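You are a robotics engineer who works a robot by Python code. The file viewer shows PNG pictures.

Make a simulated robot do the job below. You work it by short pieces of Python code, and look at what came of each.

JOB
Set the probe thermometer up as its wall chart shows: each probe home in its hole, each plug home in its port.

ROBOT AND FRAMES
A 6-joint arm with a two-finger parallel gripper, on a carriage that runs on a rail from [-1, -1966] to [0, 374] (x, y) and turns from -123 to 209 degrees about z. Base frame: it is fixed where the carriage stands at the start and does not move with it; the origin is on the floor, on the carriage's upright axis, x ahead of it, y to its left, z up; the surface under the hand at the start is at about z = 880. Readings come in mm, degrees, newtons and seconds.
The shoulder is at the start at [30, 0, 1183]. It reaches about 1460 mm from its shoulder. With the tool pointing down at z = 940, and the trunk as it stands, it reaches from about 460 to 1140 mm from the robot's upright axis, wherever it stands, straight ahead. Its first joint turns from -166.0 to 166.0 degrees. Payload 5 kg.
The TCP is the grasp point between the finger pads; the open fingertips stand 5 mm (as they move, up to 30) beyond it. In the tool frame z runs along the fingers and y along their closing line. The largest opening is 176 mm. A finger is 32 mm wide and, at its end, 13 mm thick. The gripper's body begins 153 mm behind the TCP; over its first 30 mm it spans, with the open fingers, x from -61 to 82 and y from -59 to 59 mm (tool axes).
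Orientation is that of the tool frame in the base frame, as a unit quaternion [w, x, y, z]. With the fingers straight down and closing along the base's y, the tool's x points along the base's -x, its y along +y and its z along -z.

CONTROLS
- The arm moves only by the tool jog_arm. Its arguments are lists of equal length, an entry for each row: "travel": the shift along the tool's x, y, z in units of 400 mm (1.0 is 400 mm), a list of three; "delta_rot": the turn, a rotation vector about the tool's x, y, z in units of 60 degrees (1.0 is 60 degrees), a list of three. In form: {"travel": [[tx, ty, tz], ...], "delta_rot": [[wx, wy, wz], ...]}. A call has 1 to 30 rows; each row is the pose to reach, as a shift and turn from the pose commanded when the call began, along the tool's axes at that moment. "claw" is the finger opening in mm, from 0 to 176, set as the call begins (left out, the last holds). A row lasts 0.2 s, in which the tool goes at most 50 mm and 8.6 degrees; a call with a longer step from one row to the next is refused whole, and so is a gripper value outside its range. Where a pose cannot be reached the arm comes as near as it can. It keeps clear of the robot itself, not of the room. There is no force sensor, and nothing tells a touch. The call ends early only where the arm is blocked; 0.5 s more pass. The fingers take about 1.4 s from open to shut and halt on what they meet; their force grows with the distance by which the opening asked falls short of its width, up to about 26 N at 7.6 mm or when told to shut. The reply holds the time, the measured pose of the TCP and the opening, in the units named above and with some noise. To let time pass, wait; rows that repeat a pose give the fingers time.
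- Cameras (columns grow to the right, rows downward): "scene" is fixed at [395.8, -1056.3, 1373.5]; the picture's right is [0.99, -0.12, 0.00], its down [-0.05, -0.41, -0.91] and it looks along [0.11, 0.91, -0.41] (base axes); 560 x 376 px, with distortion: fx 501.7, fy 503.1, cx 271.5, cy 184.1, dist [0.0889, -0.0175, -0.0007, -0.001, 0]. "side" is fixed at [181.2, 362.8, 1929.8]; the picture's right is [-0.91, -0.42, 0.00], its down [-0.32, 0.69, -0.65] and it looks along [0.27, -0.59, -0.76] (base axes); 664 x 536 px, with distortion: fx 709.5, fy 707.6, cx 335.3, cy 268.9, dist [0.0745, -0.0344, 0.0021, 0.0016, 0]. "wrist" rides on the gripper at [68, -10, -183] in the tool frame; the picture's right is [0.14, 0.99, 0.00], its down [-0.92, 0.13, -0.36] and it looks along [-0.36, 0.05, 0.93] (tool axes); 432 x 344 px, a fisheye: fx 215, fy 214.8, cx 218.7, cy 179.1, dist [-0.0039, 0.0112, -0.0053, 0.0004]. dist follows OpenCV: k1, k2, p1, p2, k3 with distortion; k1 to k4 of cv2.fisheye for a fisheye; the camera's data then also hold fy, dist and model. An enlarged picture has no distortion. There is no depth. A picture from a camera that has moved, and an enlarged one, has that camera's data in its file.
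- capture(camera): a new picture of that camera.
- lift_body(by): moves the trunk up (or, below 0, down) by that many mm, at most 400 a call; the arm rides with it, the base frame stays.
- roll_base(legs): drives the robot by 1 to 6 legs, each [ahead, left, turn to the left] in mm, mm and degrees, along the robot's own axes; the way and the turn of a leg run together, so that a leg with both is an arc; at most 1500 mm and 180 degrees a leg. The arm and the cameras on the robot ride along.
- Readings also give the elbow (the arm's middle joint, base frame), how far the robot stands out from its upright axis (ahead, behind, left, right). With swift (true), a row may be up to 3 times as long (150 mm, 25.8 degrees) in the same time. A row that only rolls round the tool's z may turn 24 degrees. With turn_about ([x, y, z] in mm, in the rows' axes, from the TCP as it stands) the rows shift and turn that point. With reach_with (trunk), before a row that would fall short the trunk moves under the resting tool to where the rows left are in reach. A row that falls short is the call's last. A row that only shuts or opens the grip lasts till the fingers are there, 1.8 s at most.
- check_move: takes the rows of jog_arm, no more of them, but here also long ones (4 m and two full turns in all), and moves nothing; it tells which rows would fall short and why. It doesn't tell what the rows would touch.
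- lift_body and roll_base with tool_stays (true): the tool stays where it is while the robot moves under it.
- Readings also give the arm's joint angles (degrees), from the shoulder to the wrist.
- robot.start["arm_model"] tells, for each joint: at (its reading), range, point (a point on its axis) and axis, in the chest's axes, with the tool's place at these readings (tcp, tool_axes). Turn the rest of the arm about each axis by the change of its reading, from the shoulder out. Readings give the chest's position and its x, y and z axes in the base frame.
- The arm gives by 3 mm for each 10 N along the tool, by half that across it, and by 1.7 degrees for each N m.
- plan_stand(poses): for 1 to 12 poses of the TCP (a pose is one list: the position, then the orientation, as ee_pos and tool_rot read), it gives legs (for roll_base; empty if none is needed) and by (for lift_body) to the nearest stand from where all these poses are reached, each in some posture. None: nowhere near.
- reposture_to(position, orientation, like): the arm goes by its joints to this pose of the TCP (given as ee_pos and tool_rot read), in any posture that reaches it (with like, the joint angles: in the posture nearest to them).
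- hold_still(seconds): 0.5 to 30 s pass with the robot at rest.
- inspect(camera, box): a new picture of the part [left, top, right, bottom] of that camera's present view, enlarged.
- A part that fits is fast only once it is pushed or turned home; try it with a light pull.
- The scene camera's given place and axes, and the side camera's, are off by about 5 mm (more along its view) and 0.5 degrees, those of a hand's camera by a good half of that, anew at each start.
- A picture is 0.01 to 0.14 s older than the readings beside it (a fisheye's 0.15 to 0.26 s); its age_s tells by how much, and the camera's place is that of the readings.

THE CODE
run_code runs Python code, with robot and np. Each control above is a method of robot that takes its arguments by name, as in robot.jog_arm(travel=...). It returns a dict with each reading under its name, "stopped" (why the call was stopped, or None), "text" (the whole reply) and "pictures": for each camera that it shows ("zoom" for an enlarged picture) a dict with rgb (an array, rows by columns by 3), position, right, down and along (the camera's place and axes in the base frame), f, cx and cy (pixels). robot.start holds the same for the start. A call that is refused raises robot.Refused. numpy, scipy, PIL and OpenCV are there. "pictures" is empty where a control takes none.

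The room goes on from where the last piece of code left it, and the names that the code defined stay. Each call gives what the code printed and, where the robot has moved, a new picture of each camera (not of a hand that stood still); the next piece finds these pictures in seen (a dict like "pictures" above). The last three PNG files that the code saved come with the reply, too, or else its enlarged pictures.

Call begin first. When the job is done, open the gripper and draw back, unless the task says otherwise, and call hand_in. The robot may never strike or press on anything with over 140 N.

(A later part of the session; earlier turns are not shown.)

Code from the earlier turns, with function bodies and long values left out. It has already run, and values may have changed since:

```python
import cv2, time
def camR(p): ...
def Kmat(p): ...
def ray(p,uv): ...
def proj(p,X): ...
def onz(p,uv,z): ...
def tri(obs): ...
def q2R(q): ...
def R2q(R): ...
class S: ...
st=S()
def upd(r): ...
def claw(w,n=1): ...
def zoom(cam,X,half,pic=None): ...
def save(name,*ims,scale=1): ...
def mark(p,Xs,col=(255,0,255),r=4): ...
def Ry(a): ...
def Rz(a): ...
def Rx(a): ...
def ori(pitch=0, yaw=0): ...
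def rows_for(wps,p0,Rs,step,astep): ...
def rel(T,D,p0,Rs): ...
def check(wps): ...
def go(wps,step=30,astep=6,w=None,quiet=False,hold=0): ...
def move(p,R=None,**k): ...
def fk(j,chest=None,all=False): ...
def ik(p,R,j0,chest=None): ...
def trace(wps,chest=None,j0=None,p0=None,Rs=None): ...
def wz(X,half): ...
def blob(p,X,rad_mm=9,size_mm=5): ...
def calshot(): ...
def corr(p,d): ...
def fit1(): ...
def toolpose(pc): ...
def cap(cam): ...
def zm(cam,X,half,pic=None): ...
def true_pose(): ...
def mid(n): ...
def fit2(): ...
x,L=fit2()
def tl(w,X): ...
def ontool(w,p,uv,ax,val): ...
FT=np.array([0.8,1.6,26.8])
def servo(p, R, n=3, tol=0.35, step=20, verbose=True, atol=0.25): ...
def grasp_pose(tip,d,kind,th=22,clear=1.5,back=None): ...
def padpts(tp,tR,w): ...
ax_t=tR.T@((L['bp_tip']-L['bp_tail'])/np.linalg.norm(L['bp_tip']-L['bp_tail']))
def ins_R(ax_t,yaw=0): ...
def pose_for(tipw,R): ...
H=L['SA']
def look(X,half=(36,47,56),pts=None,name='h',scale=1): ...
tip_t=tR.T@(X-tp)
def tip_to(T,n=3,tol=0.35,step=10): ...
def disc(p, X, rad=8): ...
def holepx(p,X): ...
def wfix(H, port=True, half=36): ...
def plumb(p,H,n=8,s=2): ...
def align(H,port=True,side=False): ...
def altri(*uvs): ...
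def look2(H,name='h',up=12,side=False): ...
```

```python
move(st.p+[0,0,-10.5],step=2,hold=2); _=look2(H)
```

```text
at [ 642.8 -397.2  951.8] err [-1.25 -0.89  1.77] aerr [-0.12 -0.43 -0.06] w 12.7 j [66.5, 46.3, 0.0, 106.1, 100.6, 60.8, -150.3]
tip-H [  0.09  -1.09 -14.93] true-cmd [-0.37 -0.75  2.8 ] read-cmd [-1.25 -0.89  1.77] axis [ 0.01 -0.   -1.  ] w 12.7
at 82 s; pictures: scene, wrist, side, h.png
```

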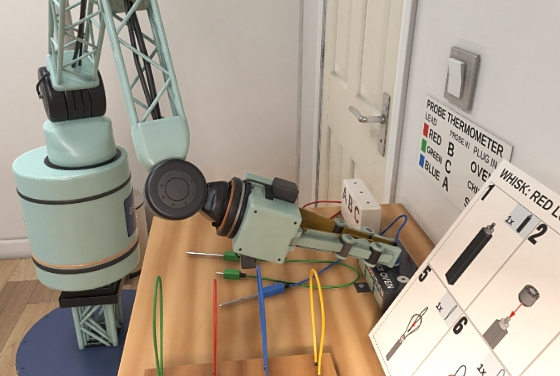

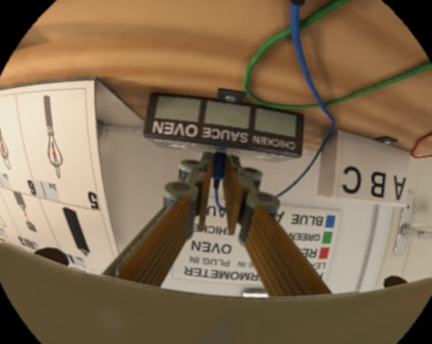

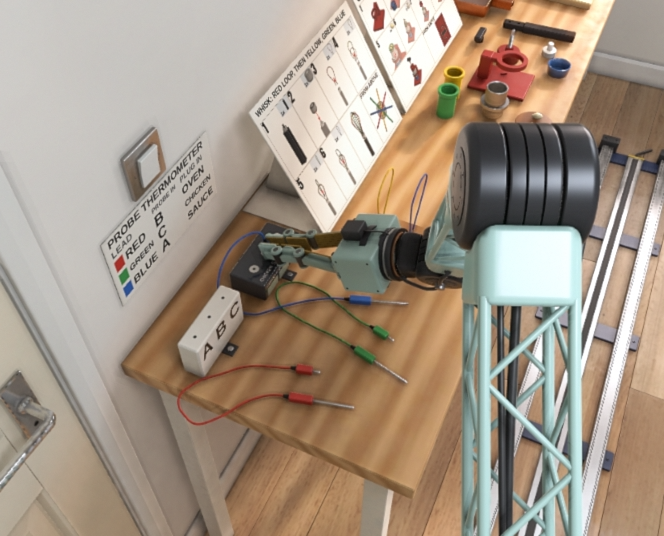

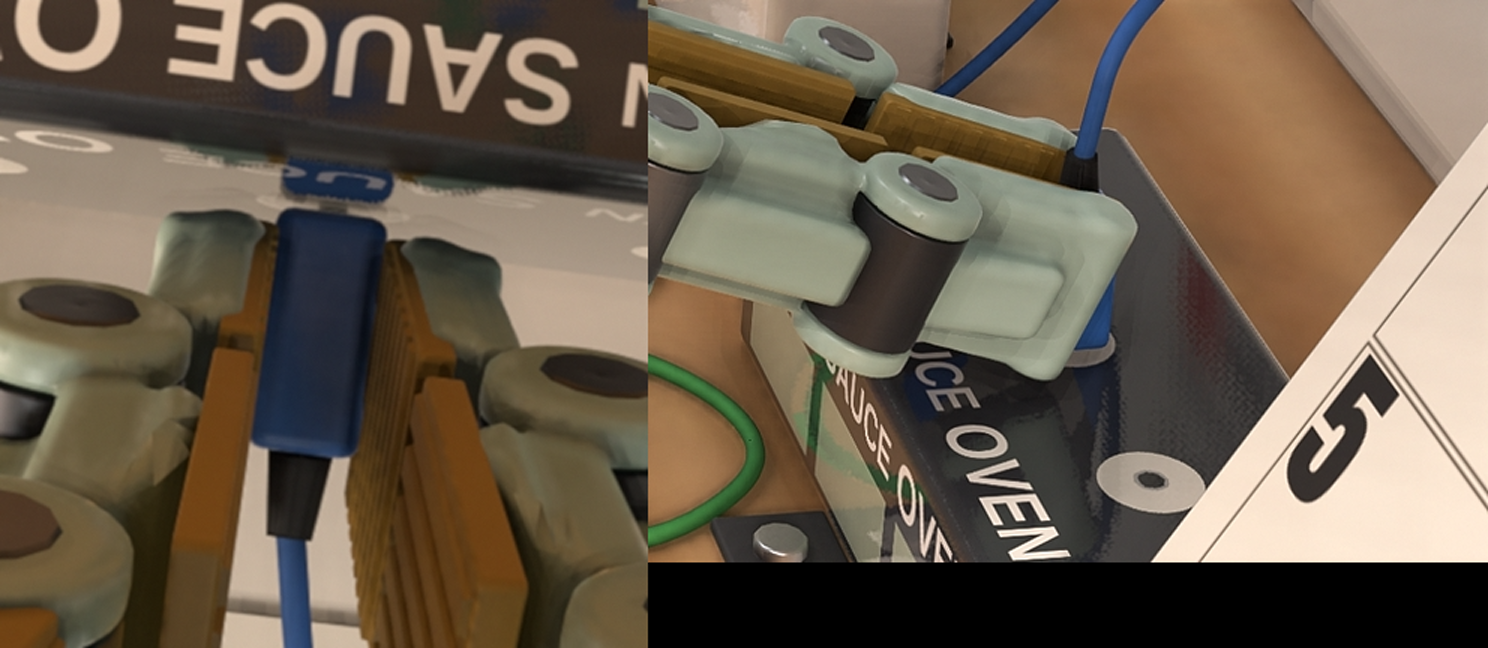

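```python
move(st.p+[0,0,-2.5],step=1.3,hold=2); _=look2(H)
```

```text
at [ 642.7 -396.6  953. ] err [-1.35 -0.29  5.47] aerr [-0.18 -0.75  0.03] w 12.7 j [66.5, 46.4, 0.0, 106.1, 100.8, 61.1, -150.7]
tip-H [ -0.04  -0.06 -14.97] true-cmd [-0.68  0.31  5.16] read-cmd [-1.35 -0.29  5.47] axis [ 0.01 -0.   -1.  ] w 12.7
at 83 s; pictures: scene, wrist, side, h.png
```

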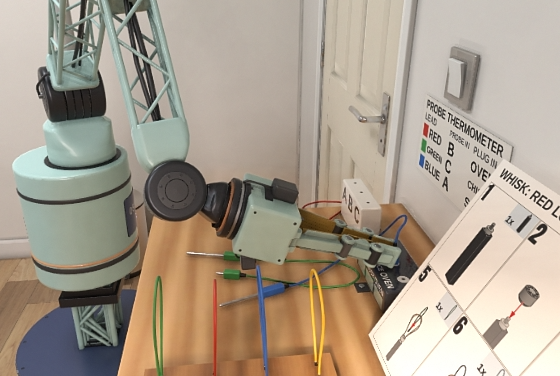

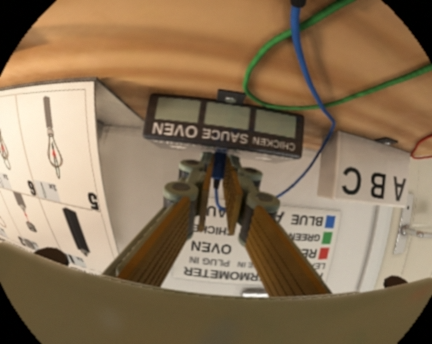

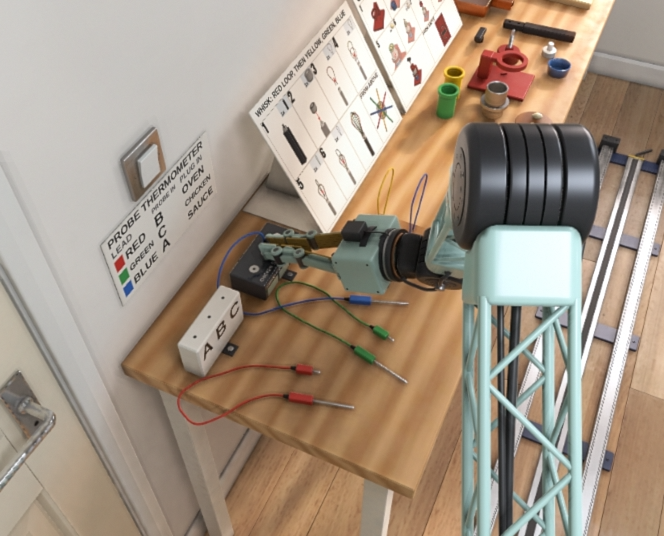

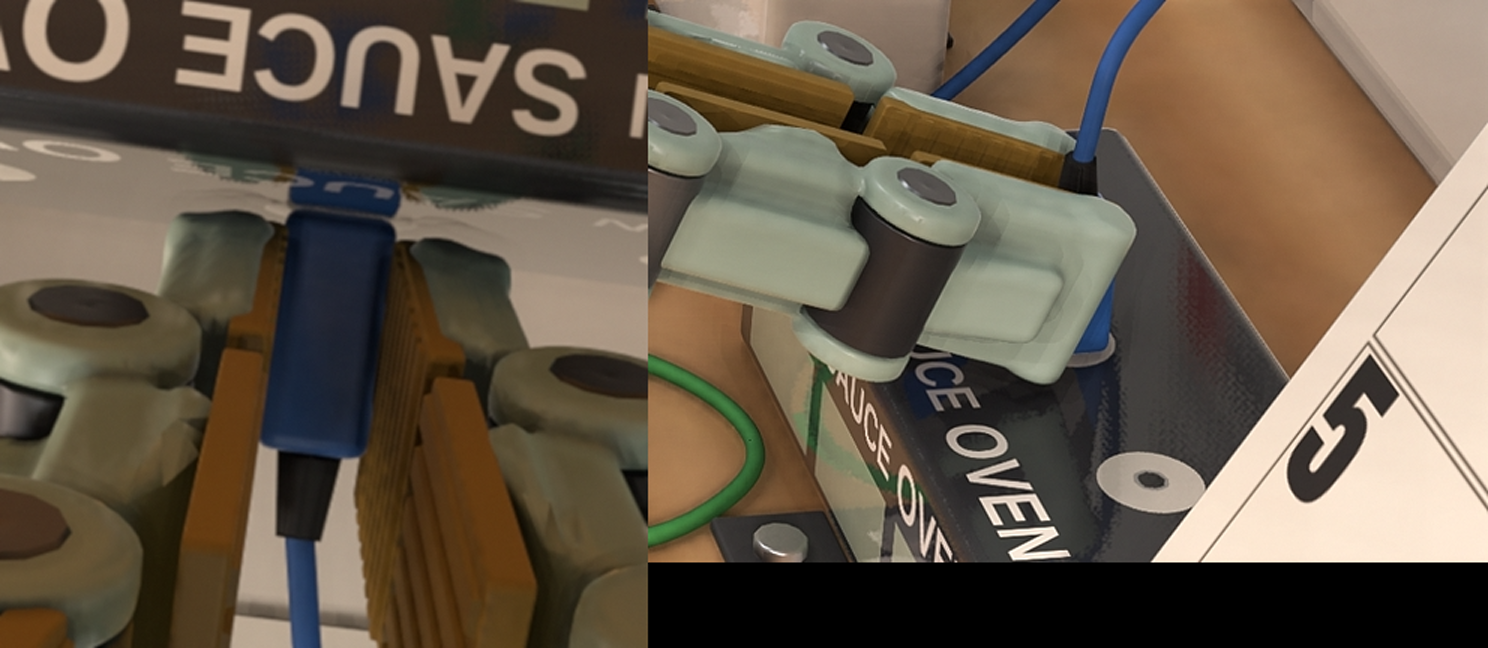

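```python
ims=[]; zp=st.p[2]
for dz in (3,1.2,1.0,0.8):
    move(st.p+[0,0,dz],step=1.5,hold=2,quiet=True); f=cap('wrist'); tp,tR=toolpose(f); a=zm('wrist',tp+tR@(tip_t-14*ax_t),18,pic=f)
    ims.append(a); print(round(st.p[2]-zp,1),'true-cmd',tp-st.p,'read-cmd',st.mp-st.p)
save('pull',*ims)
```

```text
3.0 true-cmd [0.53 0.47 1.31] read-cmd [-1.15 -0.29  2.57]
4.2 true-cmd [-0.58 -0.1   0.14] read-cmd [-1.05 -0.29  1.47]
5.2 true-cmd [ 0.51 -0.49  0.33] read-cmd [-0.95 -0.29  0.57]
6.0 true-cmd [-0.49  0.26 -0.6 ] read-cmd [-0.85 -0.39 -0.13]
at 86 s; pictures: scene, wrist, side, pull.png
```

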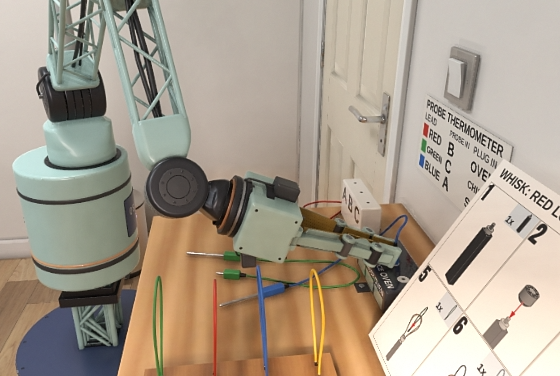

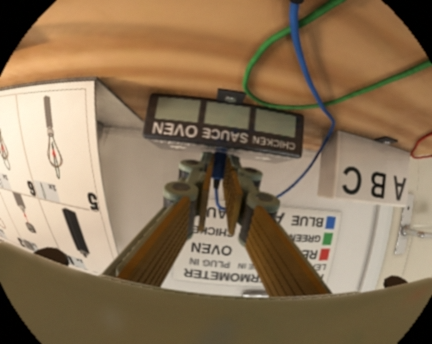

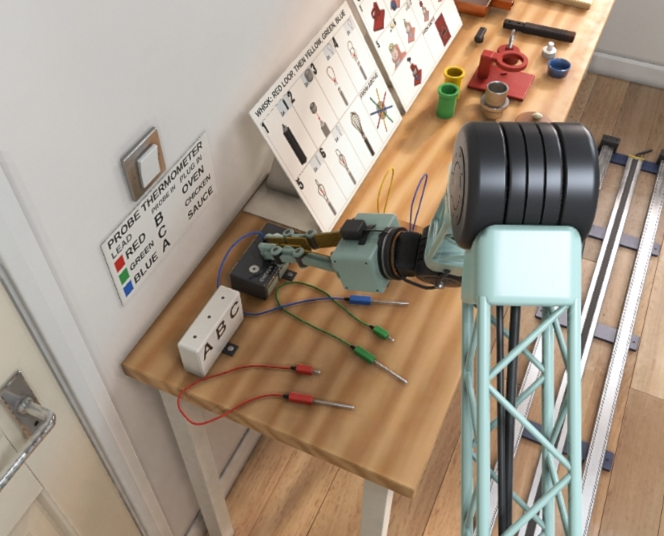

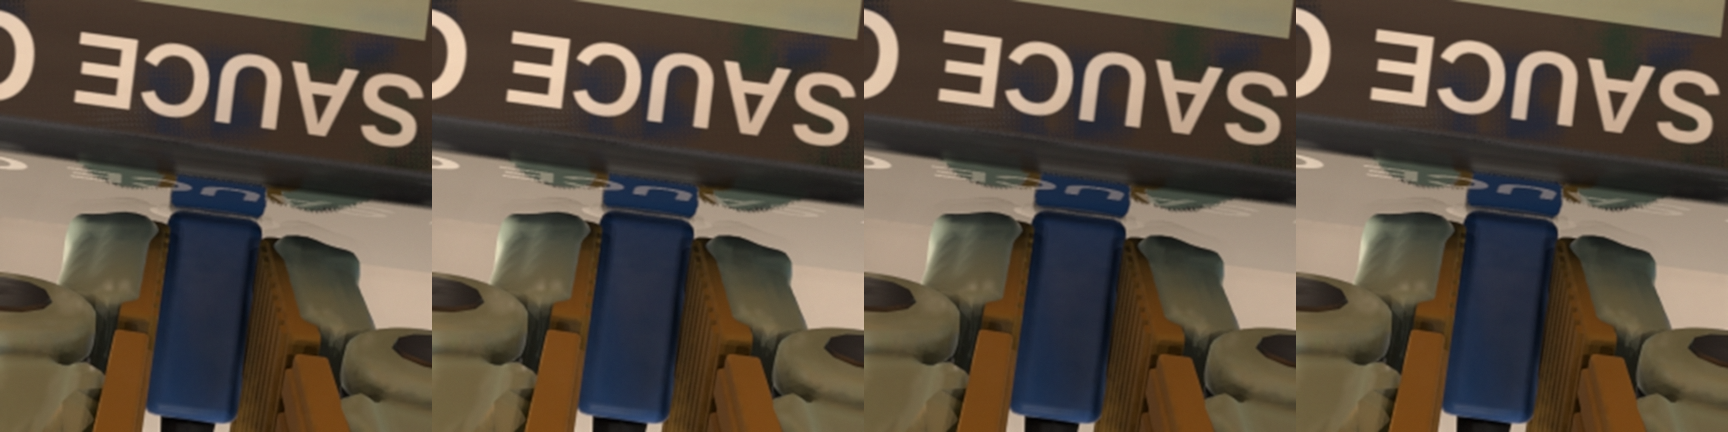

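```python
move(st.p+[0,0,-4.5],step=1.5,hold=1,quiet=True); move(st.p+[0,0,2.2],step=1.5,hold=1,quiet=True)
claw(28); upd(robot.hold_still(seconds=0.5))
go([(st.p+[0,0,3],st.R),(st.p-st.R[:,2]*50+[0,0,5],st.R)],step=10)
_=look2(H,side=True)
go([([540,-394,1040],ori(40)),([470,-394,1030],ori(0,10))],step=25,w=36)
```

```text
at [ 598.  -396.6  974.3] err [ 0.51 -0.15 -0.15] aerr [-0.12  0.23 -0.06] w 28.0 j [69.7, 43.6, 0.0, 108.4, 97.3, 61.6, -149.6]
tip-H [-46.53  -2.31   5.27] true-cmd [ 0.   -1.65 -1.15] read-cmd [ 0.51 -0.15 -0.15] axis [-0. -0. -1.] w 28.0
at [ 469.6 -394.7 1029.3] err [-0.4 -0.7 -0.7] aerr [ 0.24 -0.09  0.1 ] w 36.0 j [57.7, 33.3, 0.0, 87.9, 0.2, 58.8, -67.8]
at 93 s; pictures: scene, wrist, side, h.png
```

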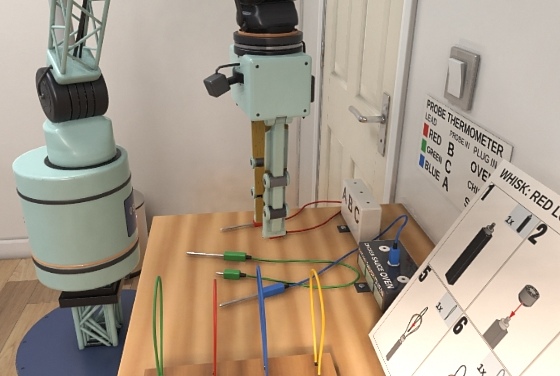

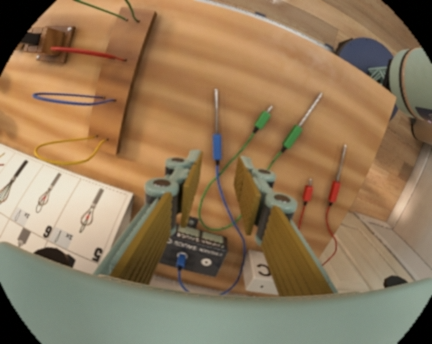

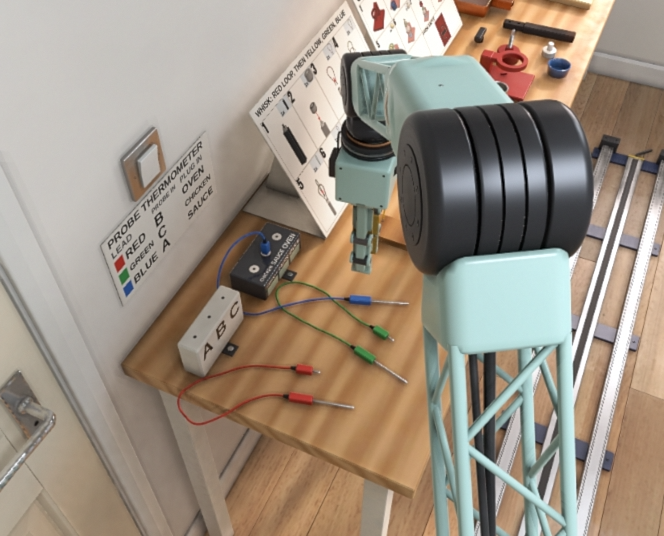

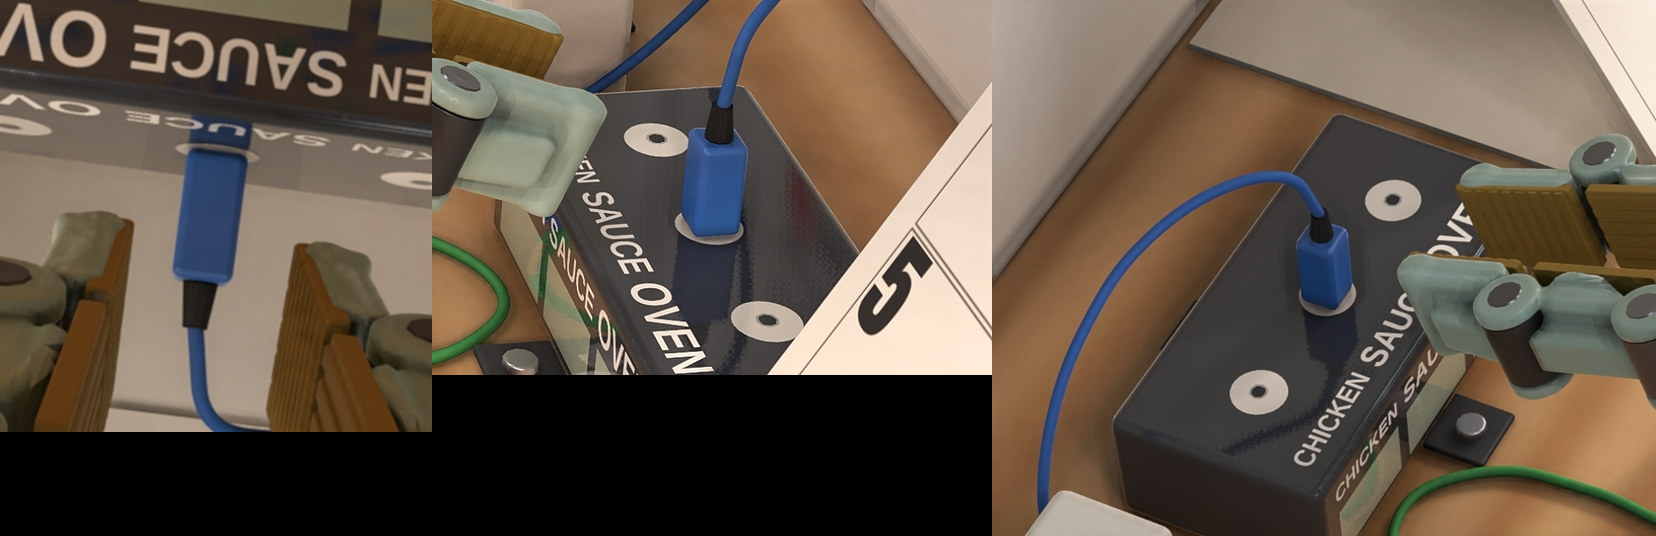

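```python
def partdir(n): d=L[n+'_tip']-L[n+'_tail']; return d/np.linalg.norm(d)
gp,gR=grasp_pose(L['bpr_tip'],partdir('bpr'),'probe')
go([(gp+[0,0,90],gR),(gp+[0,0,30],gR)],w=30,step=20,hold=2)
def hover_look(tip,tail,w,half=52):
    X=(np.array(tip)+tail)/2; f=cap('wrist'); a=zm('wrist',X,half,pic=f); b=zm('scene',X+[0,0,5],47)
    pp=padpts(gp,gR,w)+padpts(gp,gR,w+26)+[tip,tail]
    save('h',mark(a,pp,r=2),mark(b,pp,r=2),scale=1.5); return a,b
a,b=hover_look(L['bpr_tip'],L['bpr_tail'],30)
```

```text
at [ 483.1 -389.7  944. ] err [0.3  0.85 0.36] aerr [-0.    0.1  -0.11] w 30.2 j [48.6, 41.6, 0.0, 86.3, -23.0, 62.9, -54.9]
at 95 s; pictures: scene, wrist, side, h.png
```

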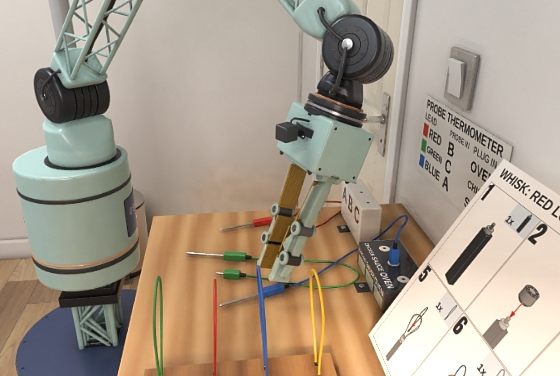

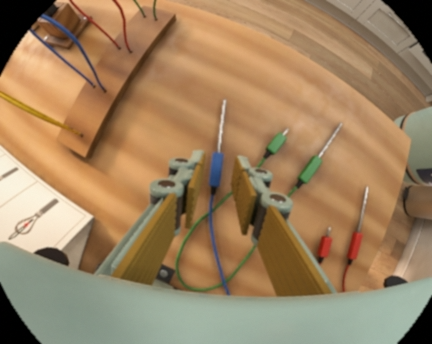

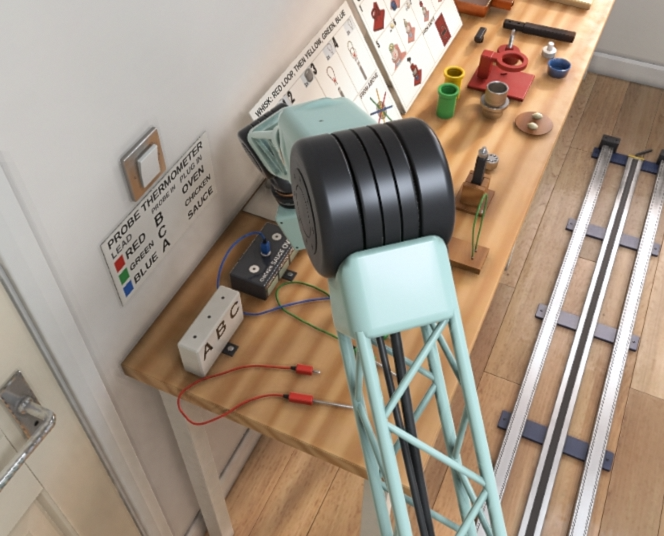

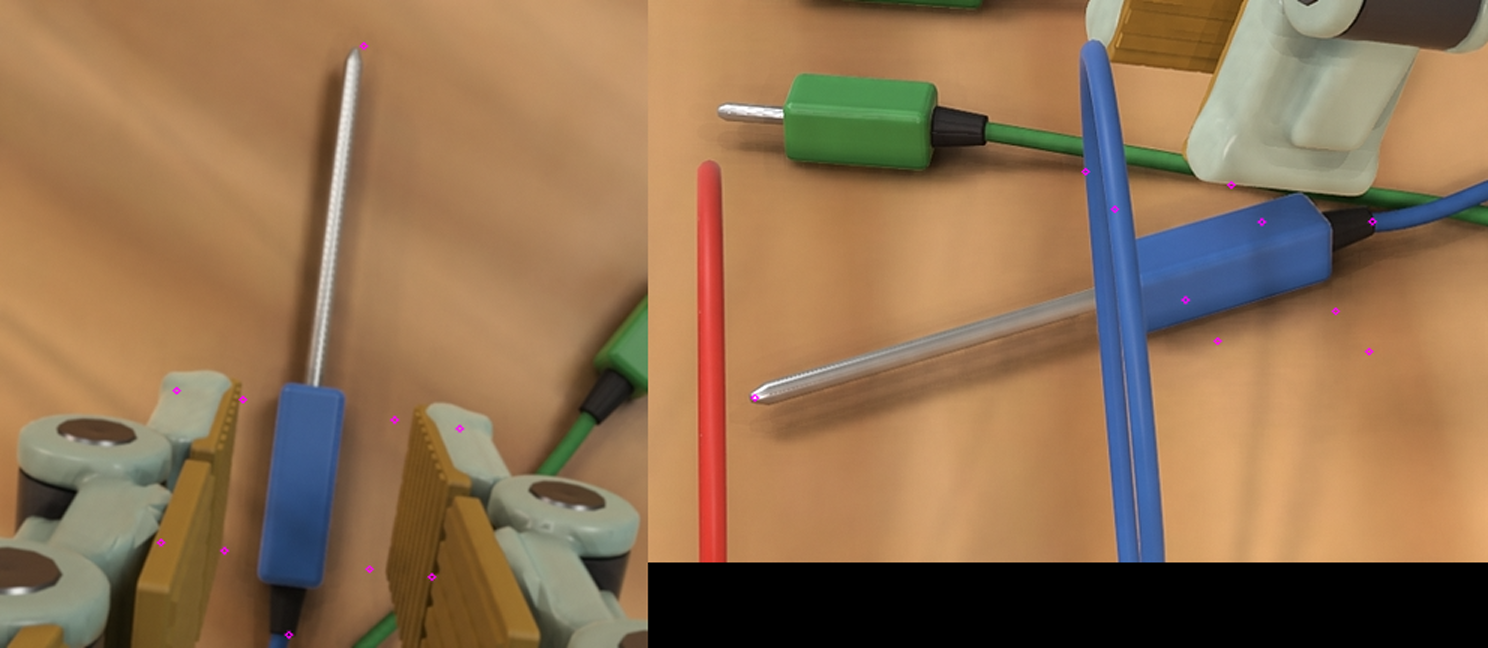

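```python
def wshift(a,pairs):
    # shift of the wrist camera so that known points land where seen (across the view)
    offs=[]
    for X,uv in pairs:
        o,dd=ray(a,uv); offs.append((X-o)-dd*((X-o)@dd))
    return np.mean(offs,0)
off=wshift(a,[(L['bpr_tip'],(356/1.5,47/1.5)),(L['bpr_tail'],(284/1.5,635/1.5))]); tp,tR=toolpose(a); tp=tp+off
print(off,tp-gp,st.p-gp)
def descend(dxy,w):
    claw(w); move(np.r_[st.p[:2]+dxy,gp[2]+5],step=8,hold=2); tp,tR=true_pose(); print('true-gp',tp-gp)
    move(np.r_[st.p[:2],gp[2]-0.3],step=3,hold=2); tp,tR=true_pose(); print('true-gp',tp-gp)
descend((gp-tp)[:2],24)
a,b=hover_look(L['bpr_tip'],L['bpr_tail'],24)
```

```text
[-0.72  0.92  0.13] [-0.11  1.11 30.27] [ 0.  0. 30.]
at [ 481.4 -392.2  918.4] err [-1.52 -0.54 -0.24] aerr [-0.    0.1  -0.11] w 24.2 j [48.7, 43.0, 0.0, 87.0, -23.4, 61.0, -54.1]
true-gp [-0.69 -0.2   4.74]
at [ 481.7 -393.1  913.9] err [-1.22 -1.44  0.56] aerr [-0.    0.1  -0.11] w 24.2 j [48.7, 43.2, 0.0, 87.3, -23.5, 60.6, -53.9]
true-gp [-1.18 -1.49 -0.06]
at 98 s; pictures: scene, wrist, side, h.png
```

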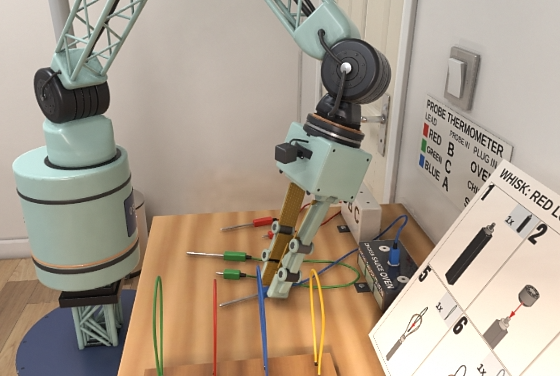

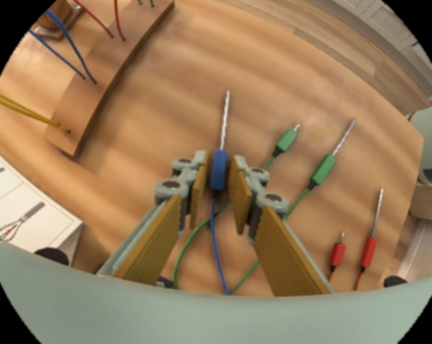

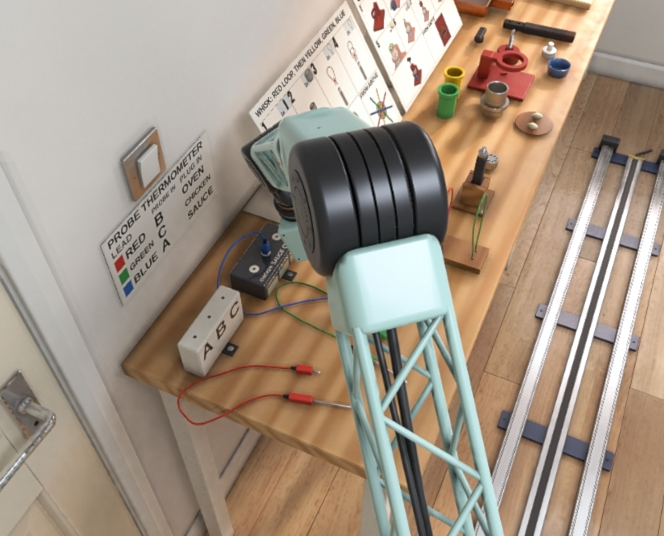

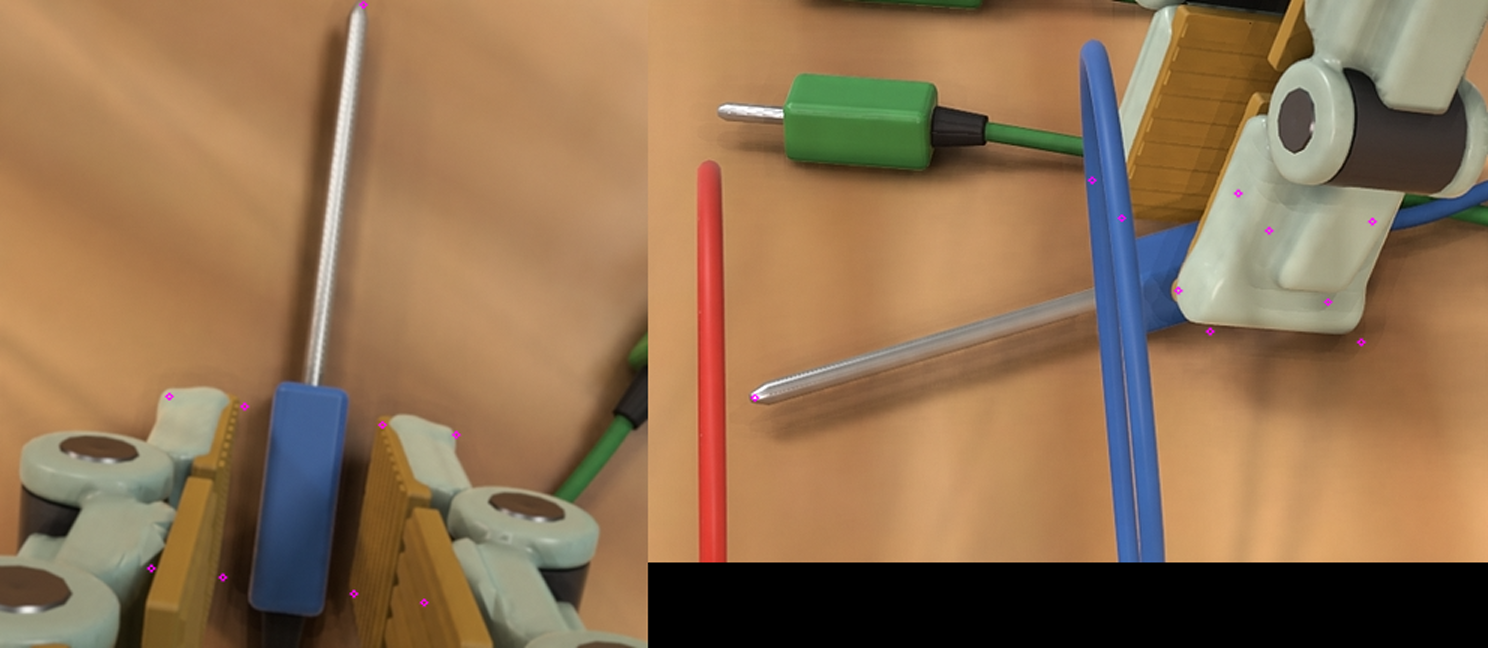

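```python
def grip(tip,d):
    global tip_t,ax_t
    claw(0); upd(robot.hold_still(seconds=0.5)); tp,tR=true_pose()
    tip_t=tR.T@(np.array(tip)-tp); ax_t=tR.T@d; tip_t[1]=1.4; ax_t[1]=0; ax_t/=np.linalg.norm(ax_t); print('w',st.last['gripper_width'],tip_t,ax_t)
grip(L['bpr_tip'],partdir('bpr'))
go([(st.p+[0,0,30],st.R)],step=12)
go([([500,-385,1020],ori(-10,8)),([530,-350,1080],ori(30,0))],step=20,astep=5)
```

```text
w 13.3 [82.46  1.4  59.99] [0.93 0.   0.37]
at [ 483.  -392.4  943.8] err [ 0.08 -0.74  0.46] aerr [ 0.13 -0.02 -0.14] w 0.1 j [48.8, 41.6, 0.0, 86.3, -22.9, 62.8, -55.1]
at [ 527.9 -350.1 1080.1] err [-2.1 -0.1  0.1] aerr [-0.14 -0.13  0.08] w 0.1 j [62.9, 25.9, 0.0, 101.0, 38.6, 45.4, -88.8]
at 103 s; pictures: scene, wrist, side
```

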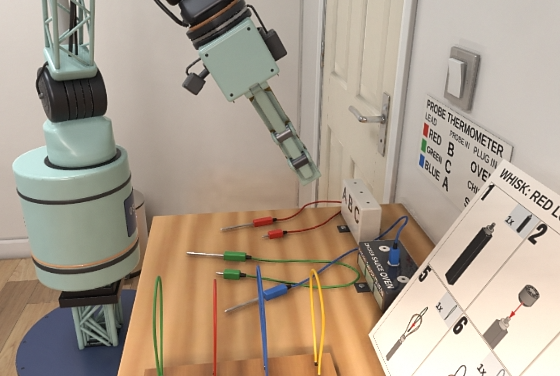

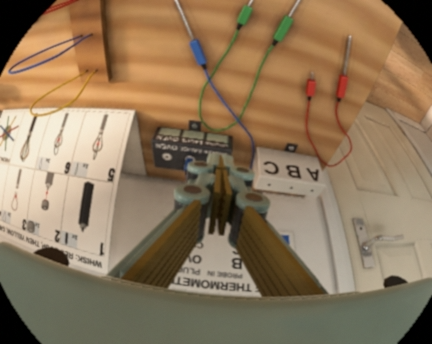

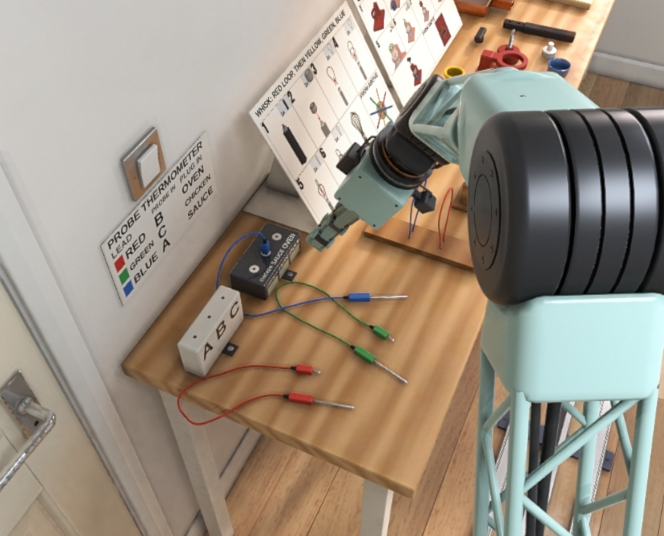

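```python
for pit,yaw in ((78,0),(78,10),(78,20)):
  for ch in ([0,297,1050],[0,365,1040]):
    print(pit,yaw,ch)
    trace([([600,-250,1100],ori(55,yaw)),([645,-155,1090],ori(pit,yaw)),([645,-155,985],ori(pit,yaw)),([645,-245,985],ori(pit,yaw))],chest=ch)
claw(40)
go([([490,-385,1030],ori(-5,15)),([480,-395,960],ori(-12,20))],step=25,hold=2)
a,b=hover_look(L['bpr_tip'],L['bpr_tail'],24,half=60)
```

```text
78 0 [0, 297, 1050]
[ 600 -250 1100] [  61.   23.    0.  119.   86.   46. -131.] step 10 min j5 43  
[ 645 -155 1090] [  57.   29.    0.  134.  118.   69. -165.] step 10 min j5 50  
[ 645 -155  985] [  57.   40.    0.  135.  122.   75. -176.] step 4 min j5 71 BAD [6]
[ 645 -245  985] [  62.   42.    0.  125.  115.   72. -168.] step 3 min j5 72  
78 0 [0, 365, 1040]
[ 600 -250 1100] [  64.   26.    0.  110.   80.   49. -125.] step 9 min j5 47  
[ 645 -155 1090] [  61.   31.    0.  126.  113.   68. -159.] step 10 min j5 52  
[ 645 -155  985] [  61.   40.    0.  128.  116.   73. -169.] step 4 min j5 69  
[ 645 -245  985] [  65.   43.    0.  118.  110.   70. -162.] step 4 min j5 70  
78 10 [0, 297, 1050]
[ 600 -250 1100] [  63.   26.    0.  113.   76.   54. -129.] step 9 min j5 46  
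[ 645 -155 1090] [  60.   31.    0.  128.  105.   72. -159.] step 9 min j5 57  
[ 645 -155  985] [  60.   41.    0.  129.  108.   75. -170.] step 4 min j5 73  
[ 645 -245  985] [  64.   44.    0.  119.  102.   74. -162.] step 3 min j5 74  
78 10 [0, 365, 1040]
[ 600 -250 1100] [  66.   29.    0.  105.   71.   57. -124.] step 8 min j5 50  
[ 645 -155 1090] [  63.   33.    0.  120.  100.   72. -153.] step 8 min j5 59  
[ 645 -155  985] [  63.   42.    0.  121.  103.   74. -163.] step 4 min j5 72  
[ 645 -245  985] [  66.   45.    0.  110.   98.   73. -155.] step 4 min j5 73  
78 20 [0, 297, 1050]
[ 600 -250 1100] [  64.   29.    0.  107.   68.   62. -128.] step 8 min j5 47  
[ 645 -155 1090] [  61.   34.    0.  121.   93.   75. -154.] step 7 min j5 64  
[ 645 -155  985] [  61.   43.    0.  122.   95.   76. -164.] step 4 min j5 76  
[ 645 -245  985] [  65.   46.    0.  111.   90.   77. -156.] step 4 min j5 76  
78 20 [0, 365, 1040]
[ 600 -250 1100] [  66.   33.    0.   98.   64.   65. -124.] step 8 min j5 52  
[ 645 -155 1090] [  64.   36.    0.  112.   89.   77. -148.] step 7 min j5 67  
[ 645 -155  985] [  64.   44.    0.  114.   91.   77. -158.] step 3 min j5 77  
[ 645 -245  985] [  67.   48.    0.  102.   87.   78. -150.] step 4 min j5 77  
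at [ 479.3 -394.   959.9] err [-0.7  1.  -0.1] aerr [ 0.01  0.   -0.09] w 39.9 j [52.4, 38.5, 0.0, 88.2, -13.6, 57.7, -64.7]
at 107 s; pictures: scene, wrist, side, h.png
```

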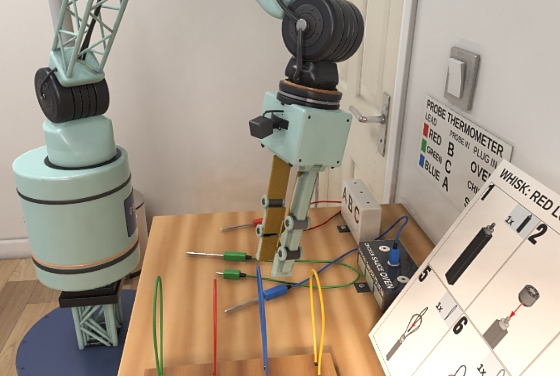

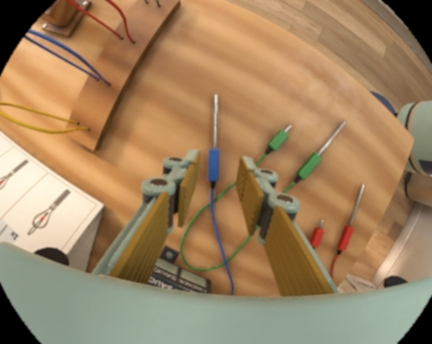

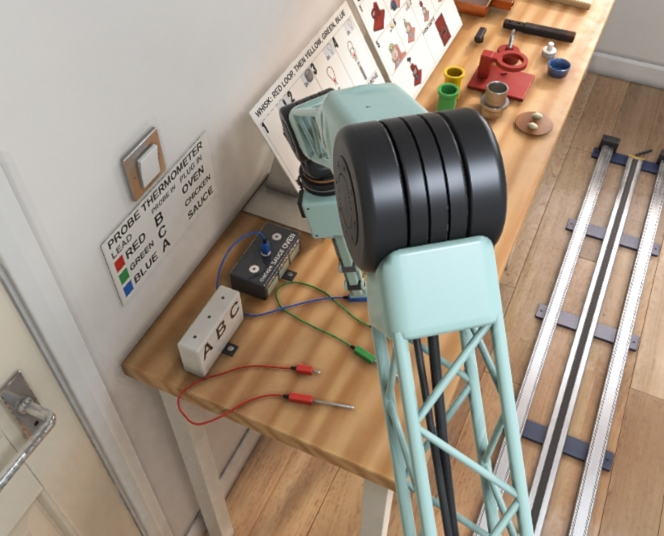

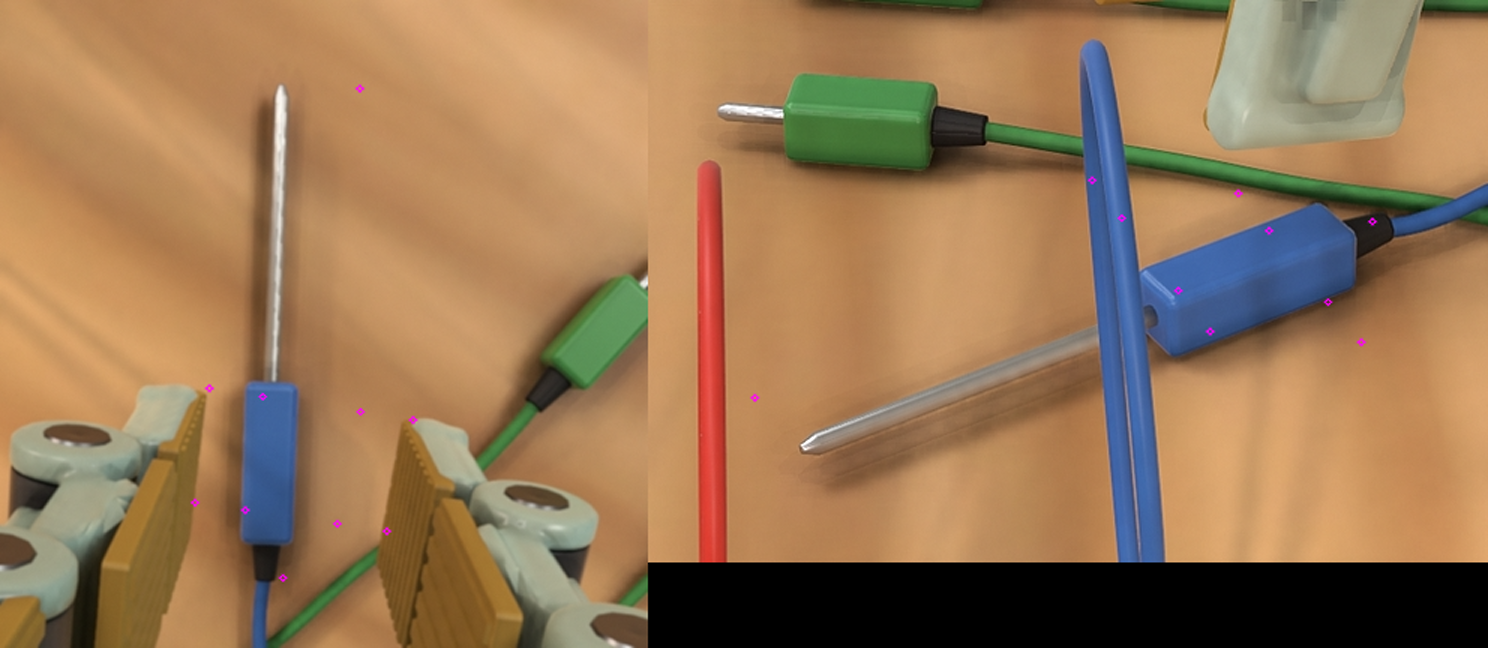

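```python
def locate(a,b,tipw,tips,tailw,tails,s=1.5):
    out=[]
    for uw,us in ((tipw,tips),(tailw,tails)):
        X,e=tri([(a,(uw[0]/s,uw[1]/s)),(b,((us[0]-432*s)/s,us[1]/s))]); print(X,e,'scene on z',onz(b,((us[0]-432*s)/s,us[1]/s),888.4)); out.append(X)
    d=out[0]-out[1]; print('len',np.linalg.norm(d),'yaw',np.degrees(np.arctan2(-d[1],-d[0]))); return out
L['bpr_tip'],L['bpr_tail']=locate(a,b,(281,85),(801,449),(265,580),(1392,225))
move(st.p+[0,0,40],quiet=True)
r=upd(robot.roll_base(legs=[[0,60,0]],tool_stays=True)); print(r['stopped'],r['ee_pos'],r['robot x, y, heading'])
r=upd(robot.lift_body(by=-10,tool_stays=True)); print(r['chest position'])
tp,tR=true_pose(); st.p,st.R=(st.mp+tp)/2,st.mR.copy()
gp,gR=grasp_pose(L['bpr_tip'],partdir('bpr'),'probe',th=12,clear=0.3,back=4)
go([(gp+[0,0,25],gR)],w=26,step=20,hold=2)
a,b=hover_look(L['bpr_tip'],L['bpr_tail'],26,half=56); tp,tR=toolpose(a); print(tp-gp)
```

```text
[ 395.04 -438.07  889.75] [0.45, 0.45] scene on z [ 394.61 -436.16  888.4 ]
[ 503.23 -386.55  889.51] [0.36, 0.36] scene on z [ 503.85 -384.94  888.4 ]
len 119.83596683500919 yaw 25.46107059818995
None [479.6, -397.6, 999.1] [1.1, 356.4, -0.0]
[0.7, 357.2, 1039.2]
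at [ 481.7 -399.   935.3] err [-0.7  -0.76 -0.97] aerr [ 0.29 -0.29 -0.17] w 26.2 j [54.8, 42.9, 0.0, 80.7, -13.4, 59.3, -73.0]
[ 0.05 -0.1  25.16]
at 112 s; pictures: scene, wrist, side, h.png
```

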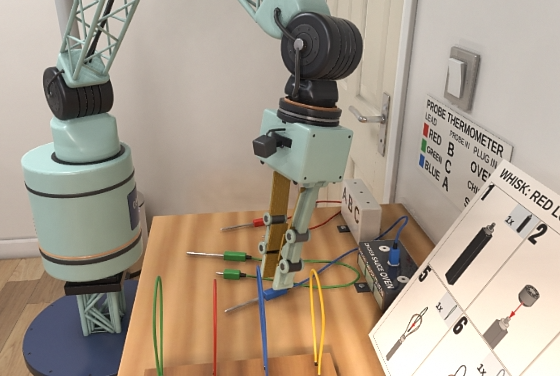

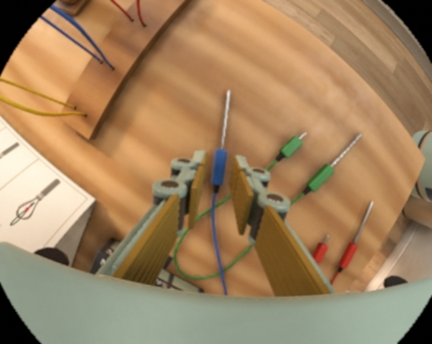

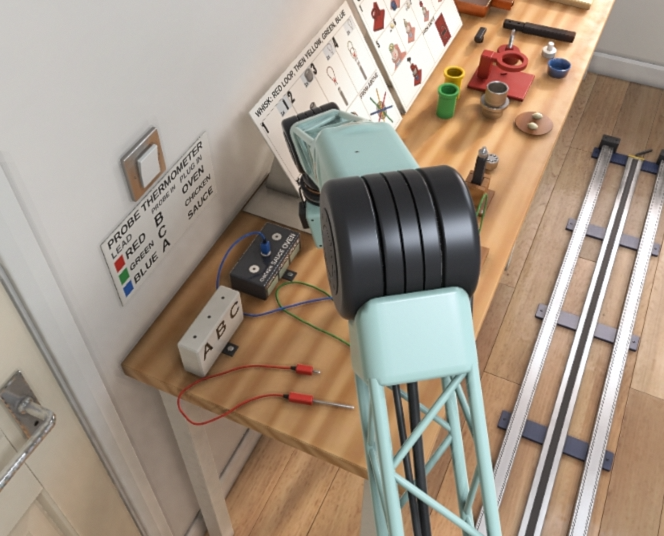

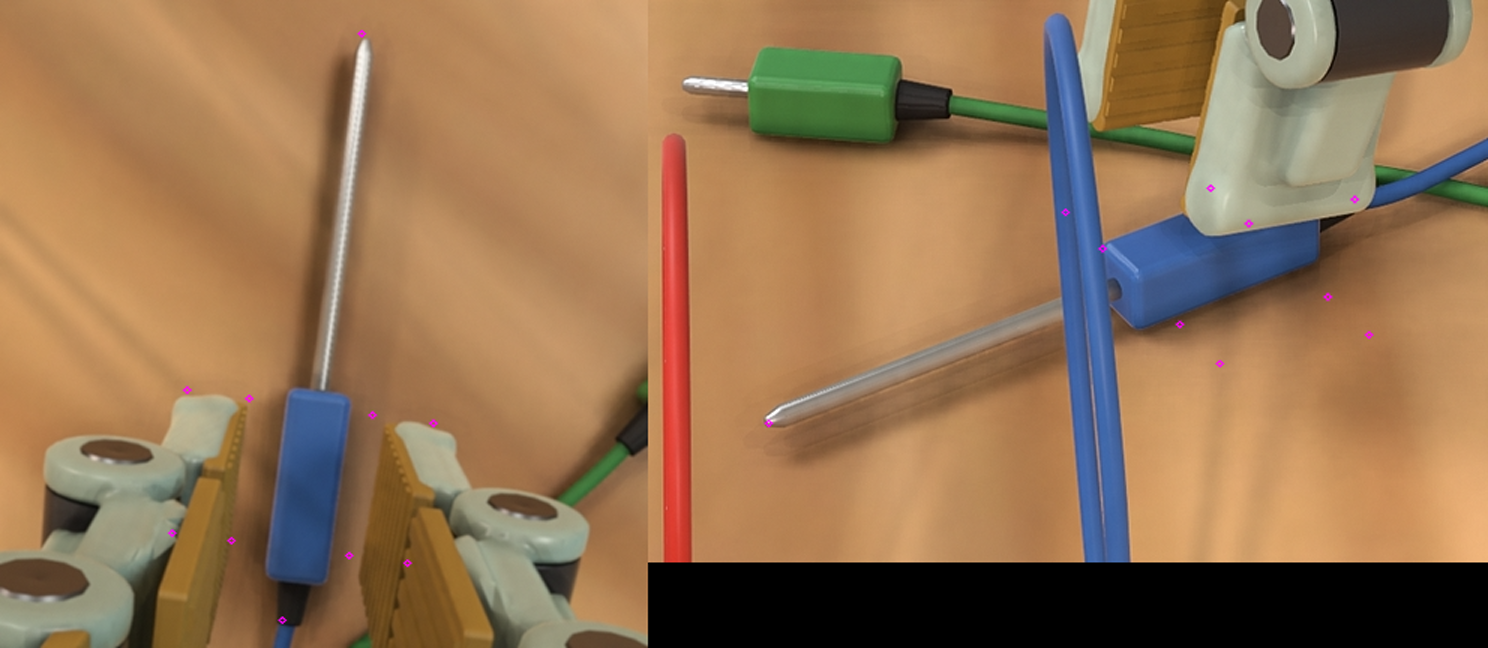

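```python
def down_grip(tip,d,off=(0,0),w=None):
    global tip_t,ax_t
    if w: claw(w)
    z0=st.p[2]; tp,tR=true_pose(); dz=0
    move(np.r_[st.p[:2]+off,gp[2]+5],step=8,hold=2,quiet=True); tp,tR=true_pose(); print('true-gp',tp-gp)
    move(np.r_[st.p[:2],gp[2]-0.3],step=3,hold=2,quiet=True); tp,tR=true_pose(); print('true-gp',tp-gp,'read-gp',st.mp-gp)
    for ww in (17,11,4):
        claw(ww,2); print(ww,st.last['gripper_width'])
    upd(robot.hold_still(seconds=0.5)); tp,tR=true_pose(); print('true-gp',tp-gp)
    tip_t=tR.T@(np.array(tip)-tp); ax_t=tR.T@d; tip_t[1]=1.4; ax_t[1]=0; ax_t/=np.linalg.norm(ax_t); print('w',st.last['gripper_width'],tip_t,ax_t)
    ims=[]
    for k in range(2):
        if k: move(st.p+[0,0,5],step=2.5,hold=3,quiet=True); upd(robot.hold_still(seconds=0.5))
        f=cap('wrist'); tp,tR=toolpose(f); T=tp+tR@tip_t; X=(T+tp+tR@FT)/2; X=tp+tR@FT+(T-tp-tR@FT)*0.3
        a=zm('wrist',X,50,pic=f); b=zm('scene',X,47); print('w',st.last['gripper_width'])
        ims.append(np.concatenate([mark(a,[T],r=2),np.pad(mark(b,[T],r=2),((0,432-b['rgb'].shape[0]),(0,0),(0,0)))],1))
    save('g',np.concatenate(ims,0),scale=1.3)
down_grip(L['bpr_tip'],partdir('bpr')*[1,1,0],off=(0.5,0.6))
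```

```text
true-gp [0.16 0.41 5.05]
true-gp [0.32 0.7  0.46] read-gp [0.2  0.04 0.53]
17 15.5
11 13.2
4 13.2
true-gp [-0.3   0.97  0.1 ]
w 13.2 [89.81  1.4  40.59] [0.98 0.   0.2 ]
w 13.2
w 13.2
at 118 s; pictures: scene, wrist, side, g.png
```

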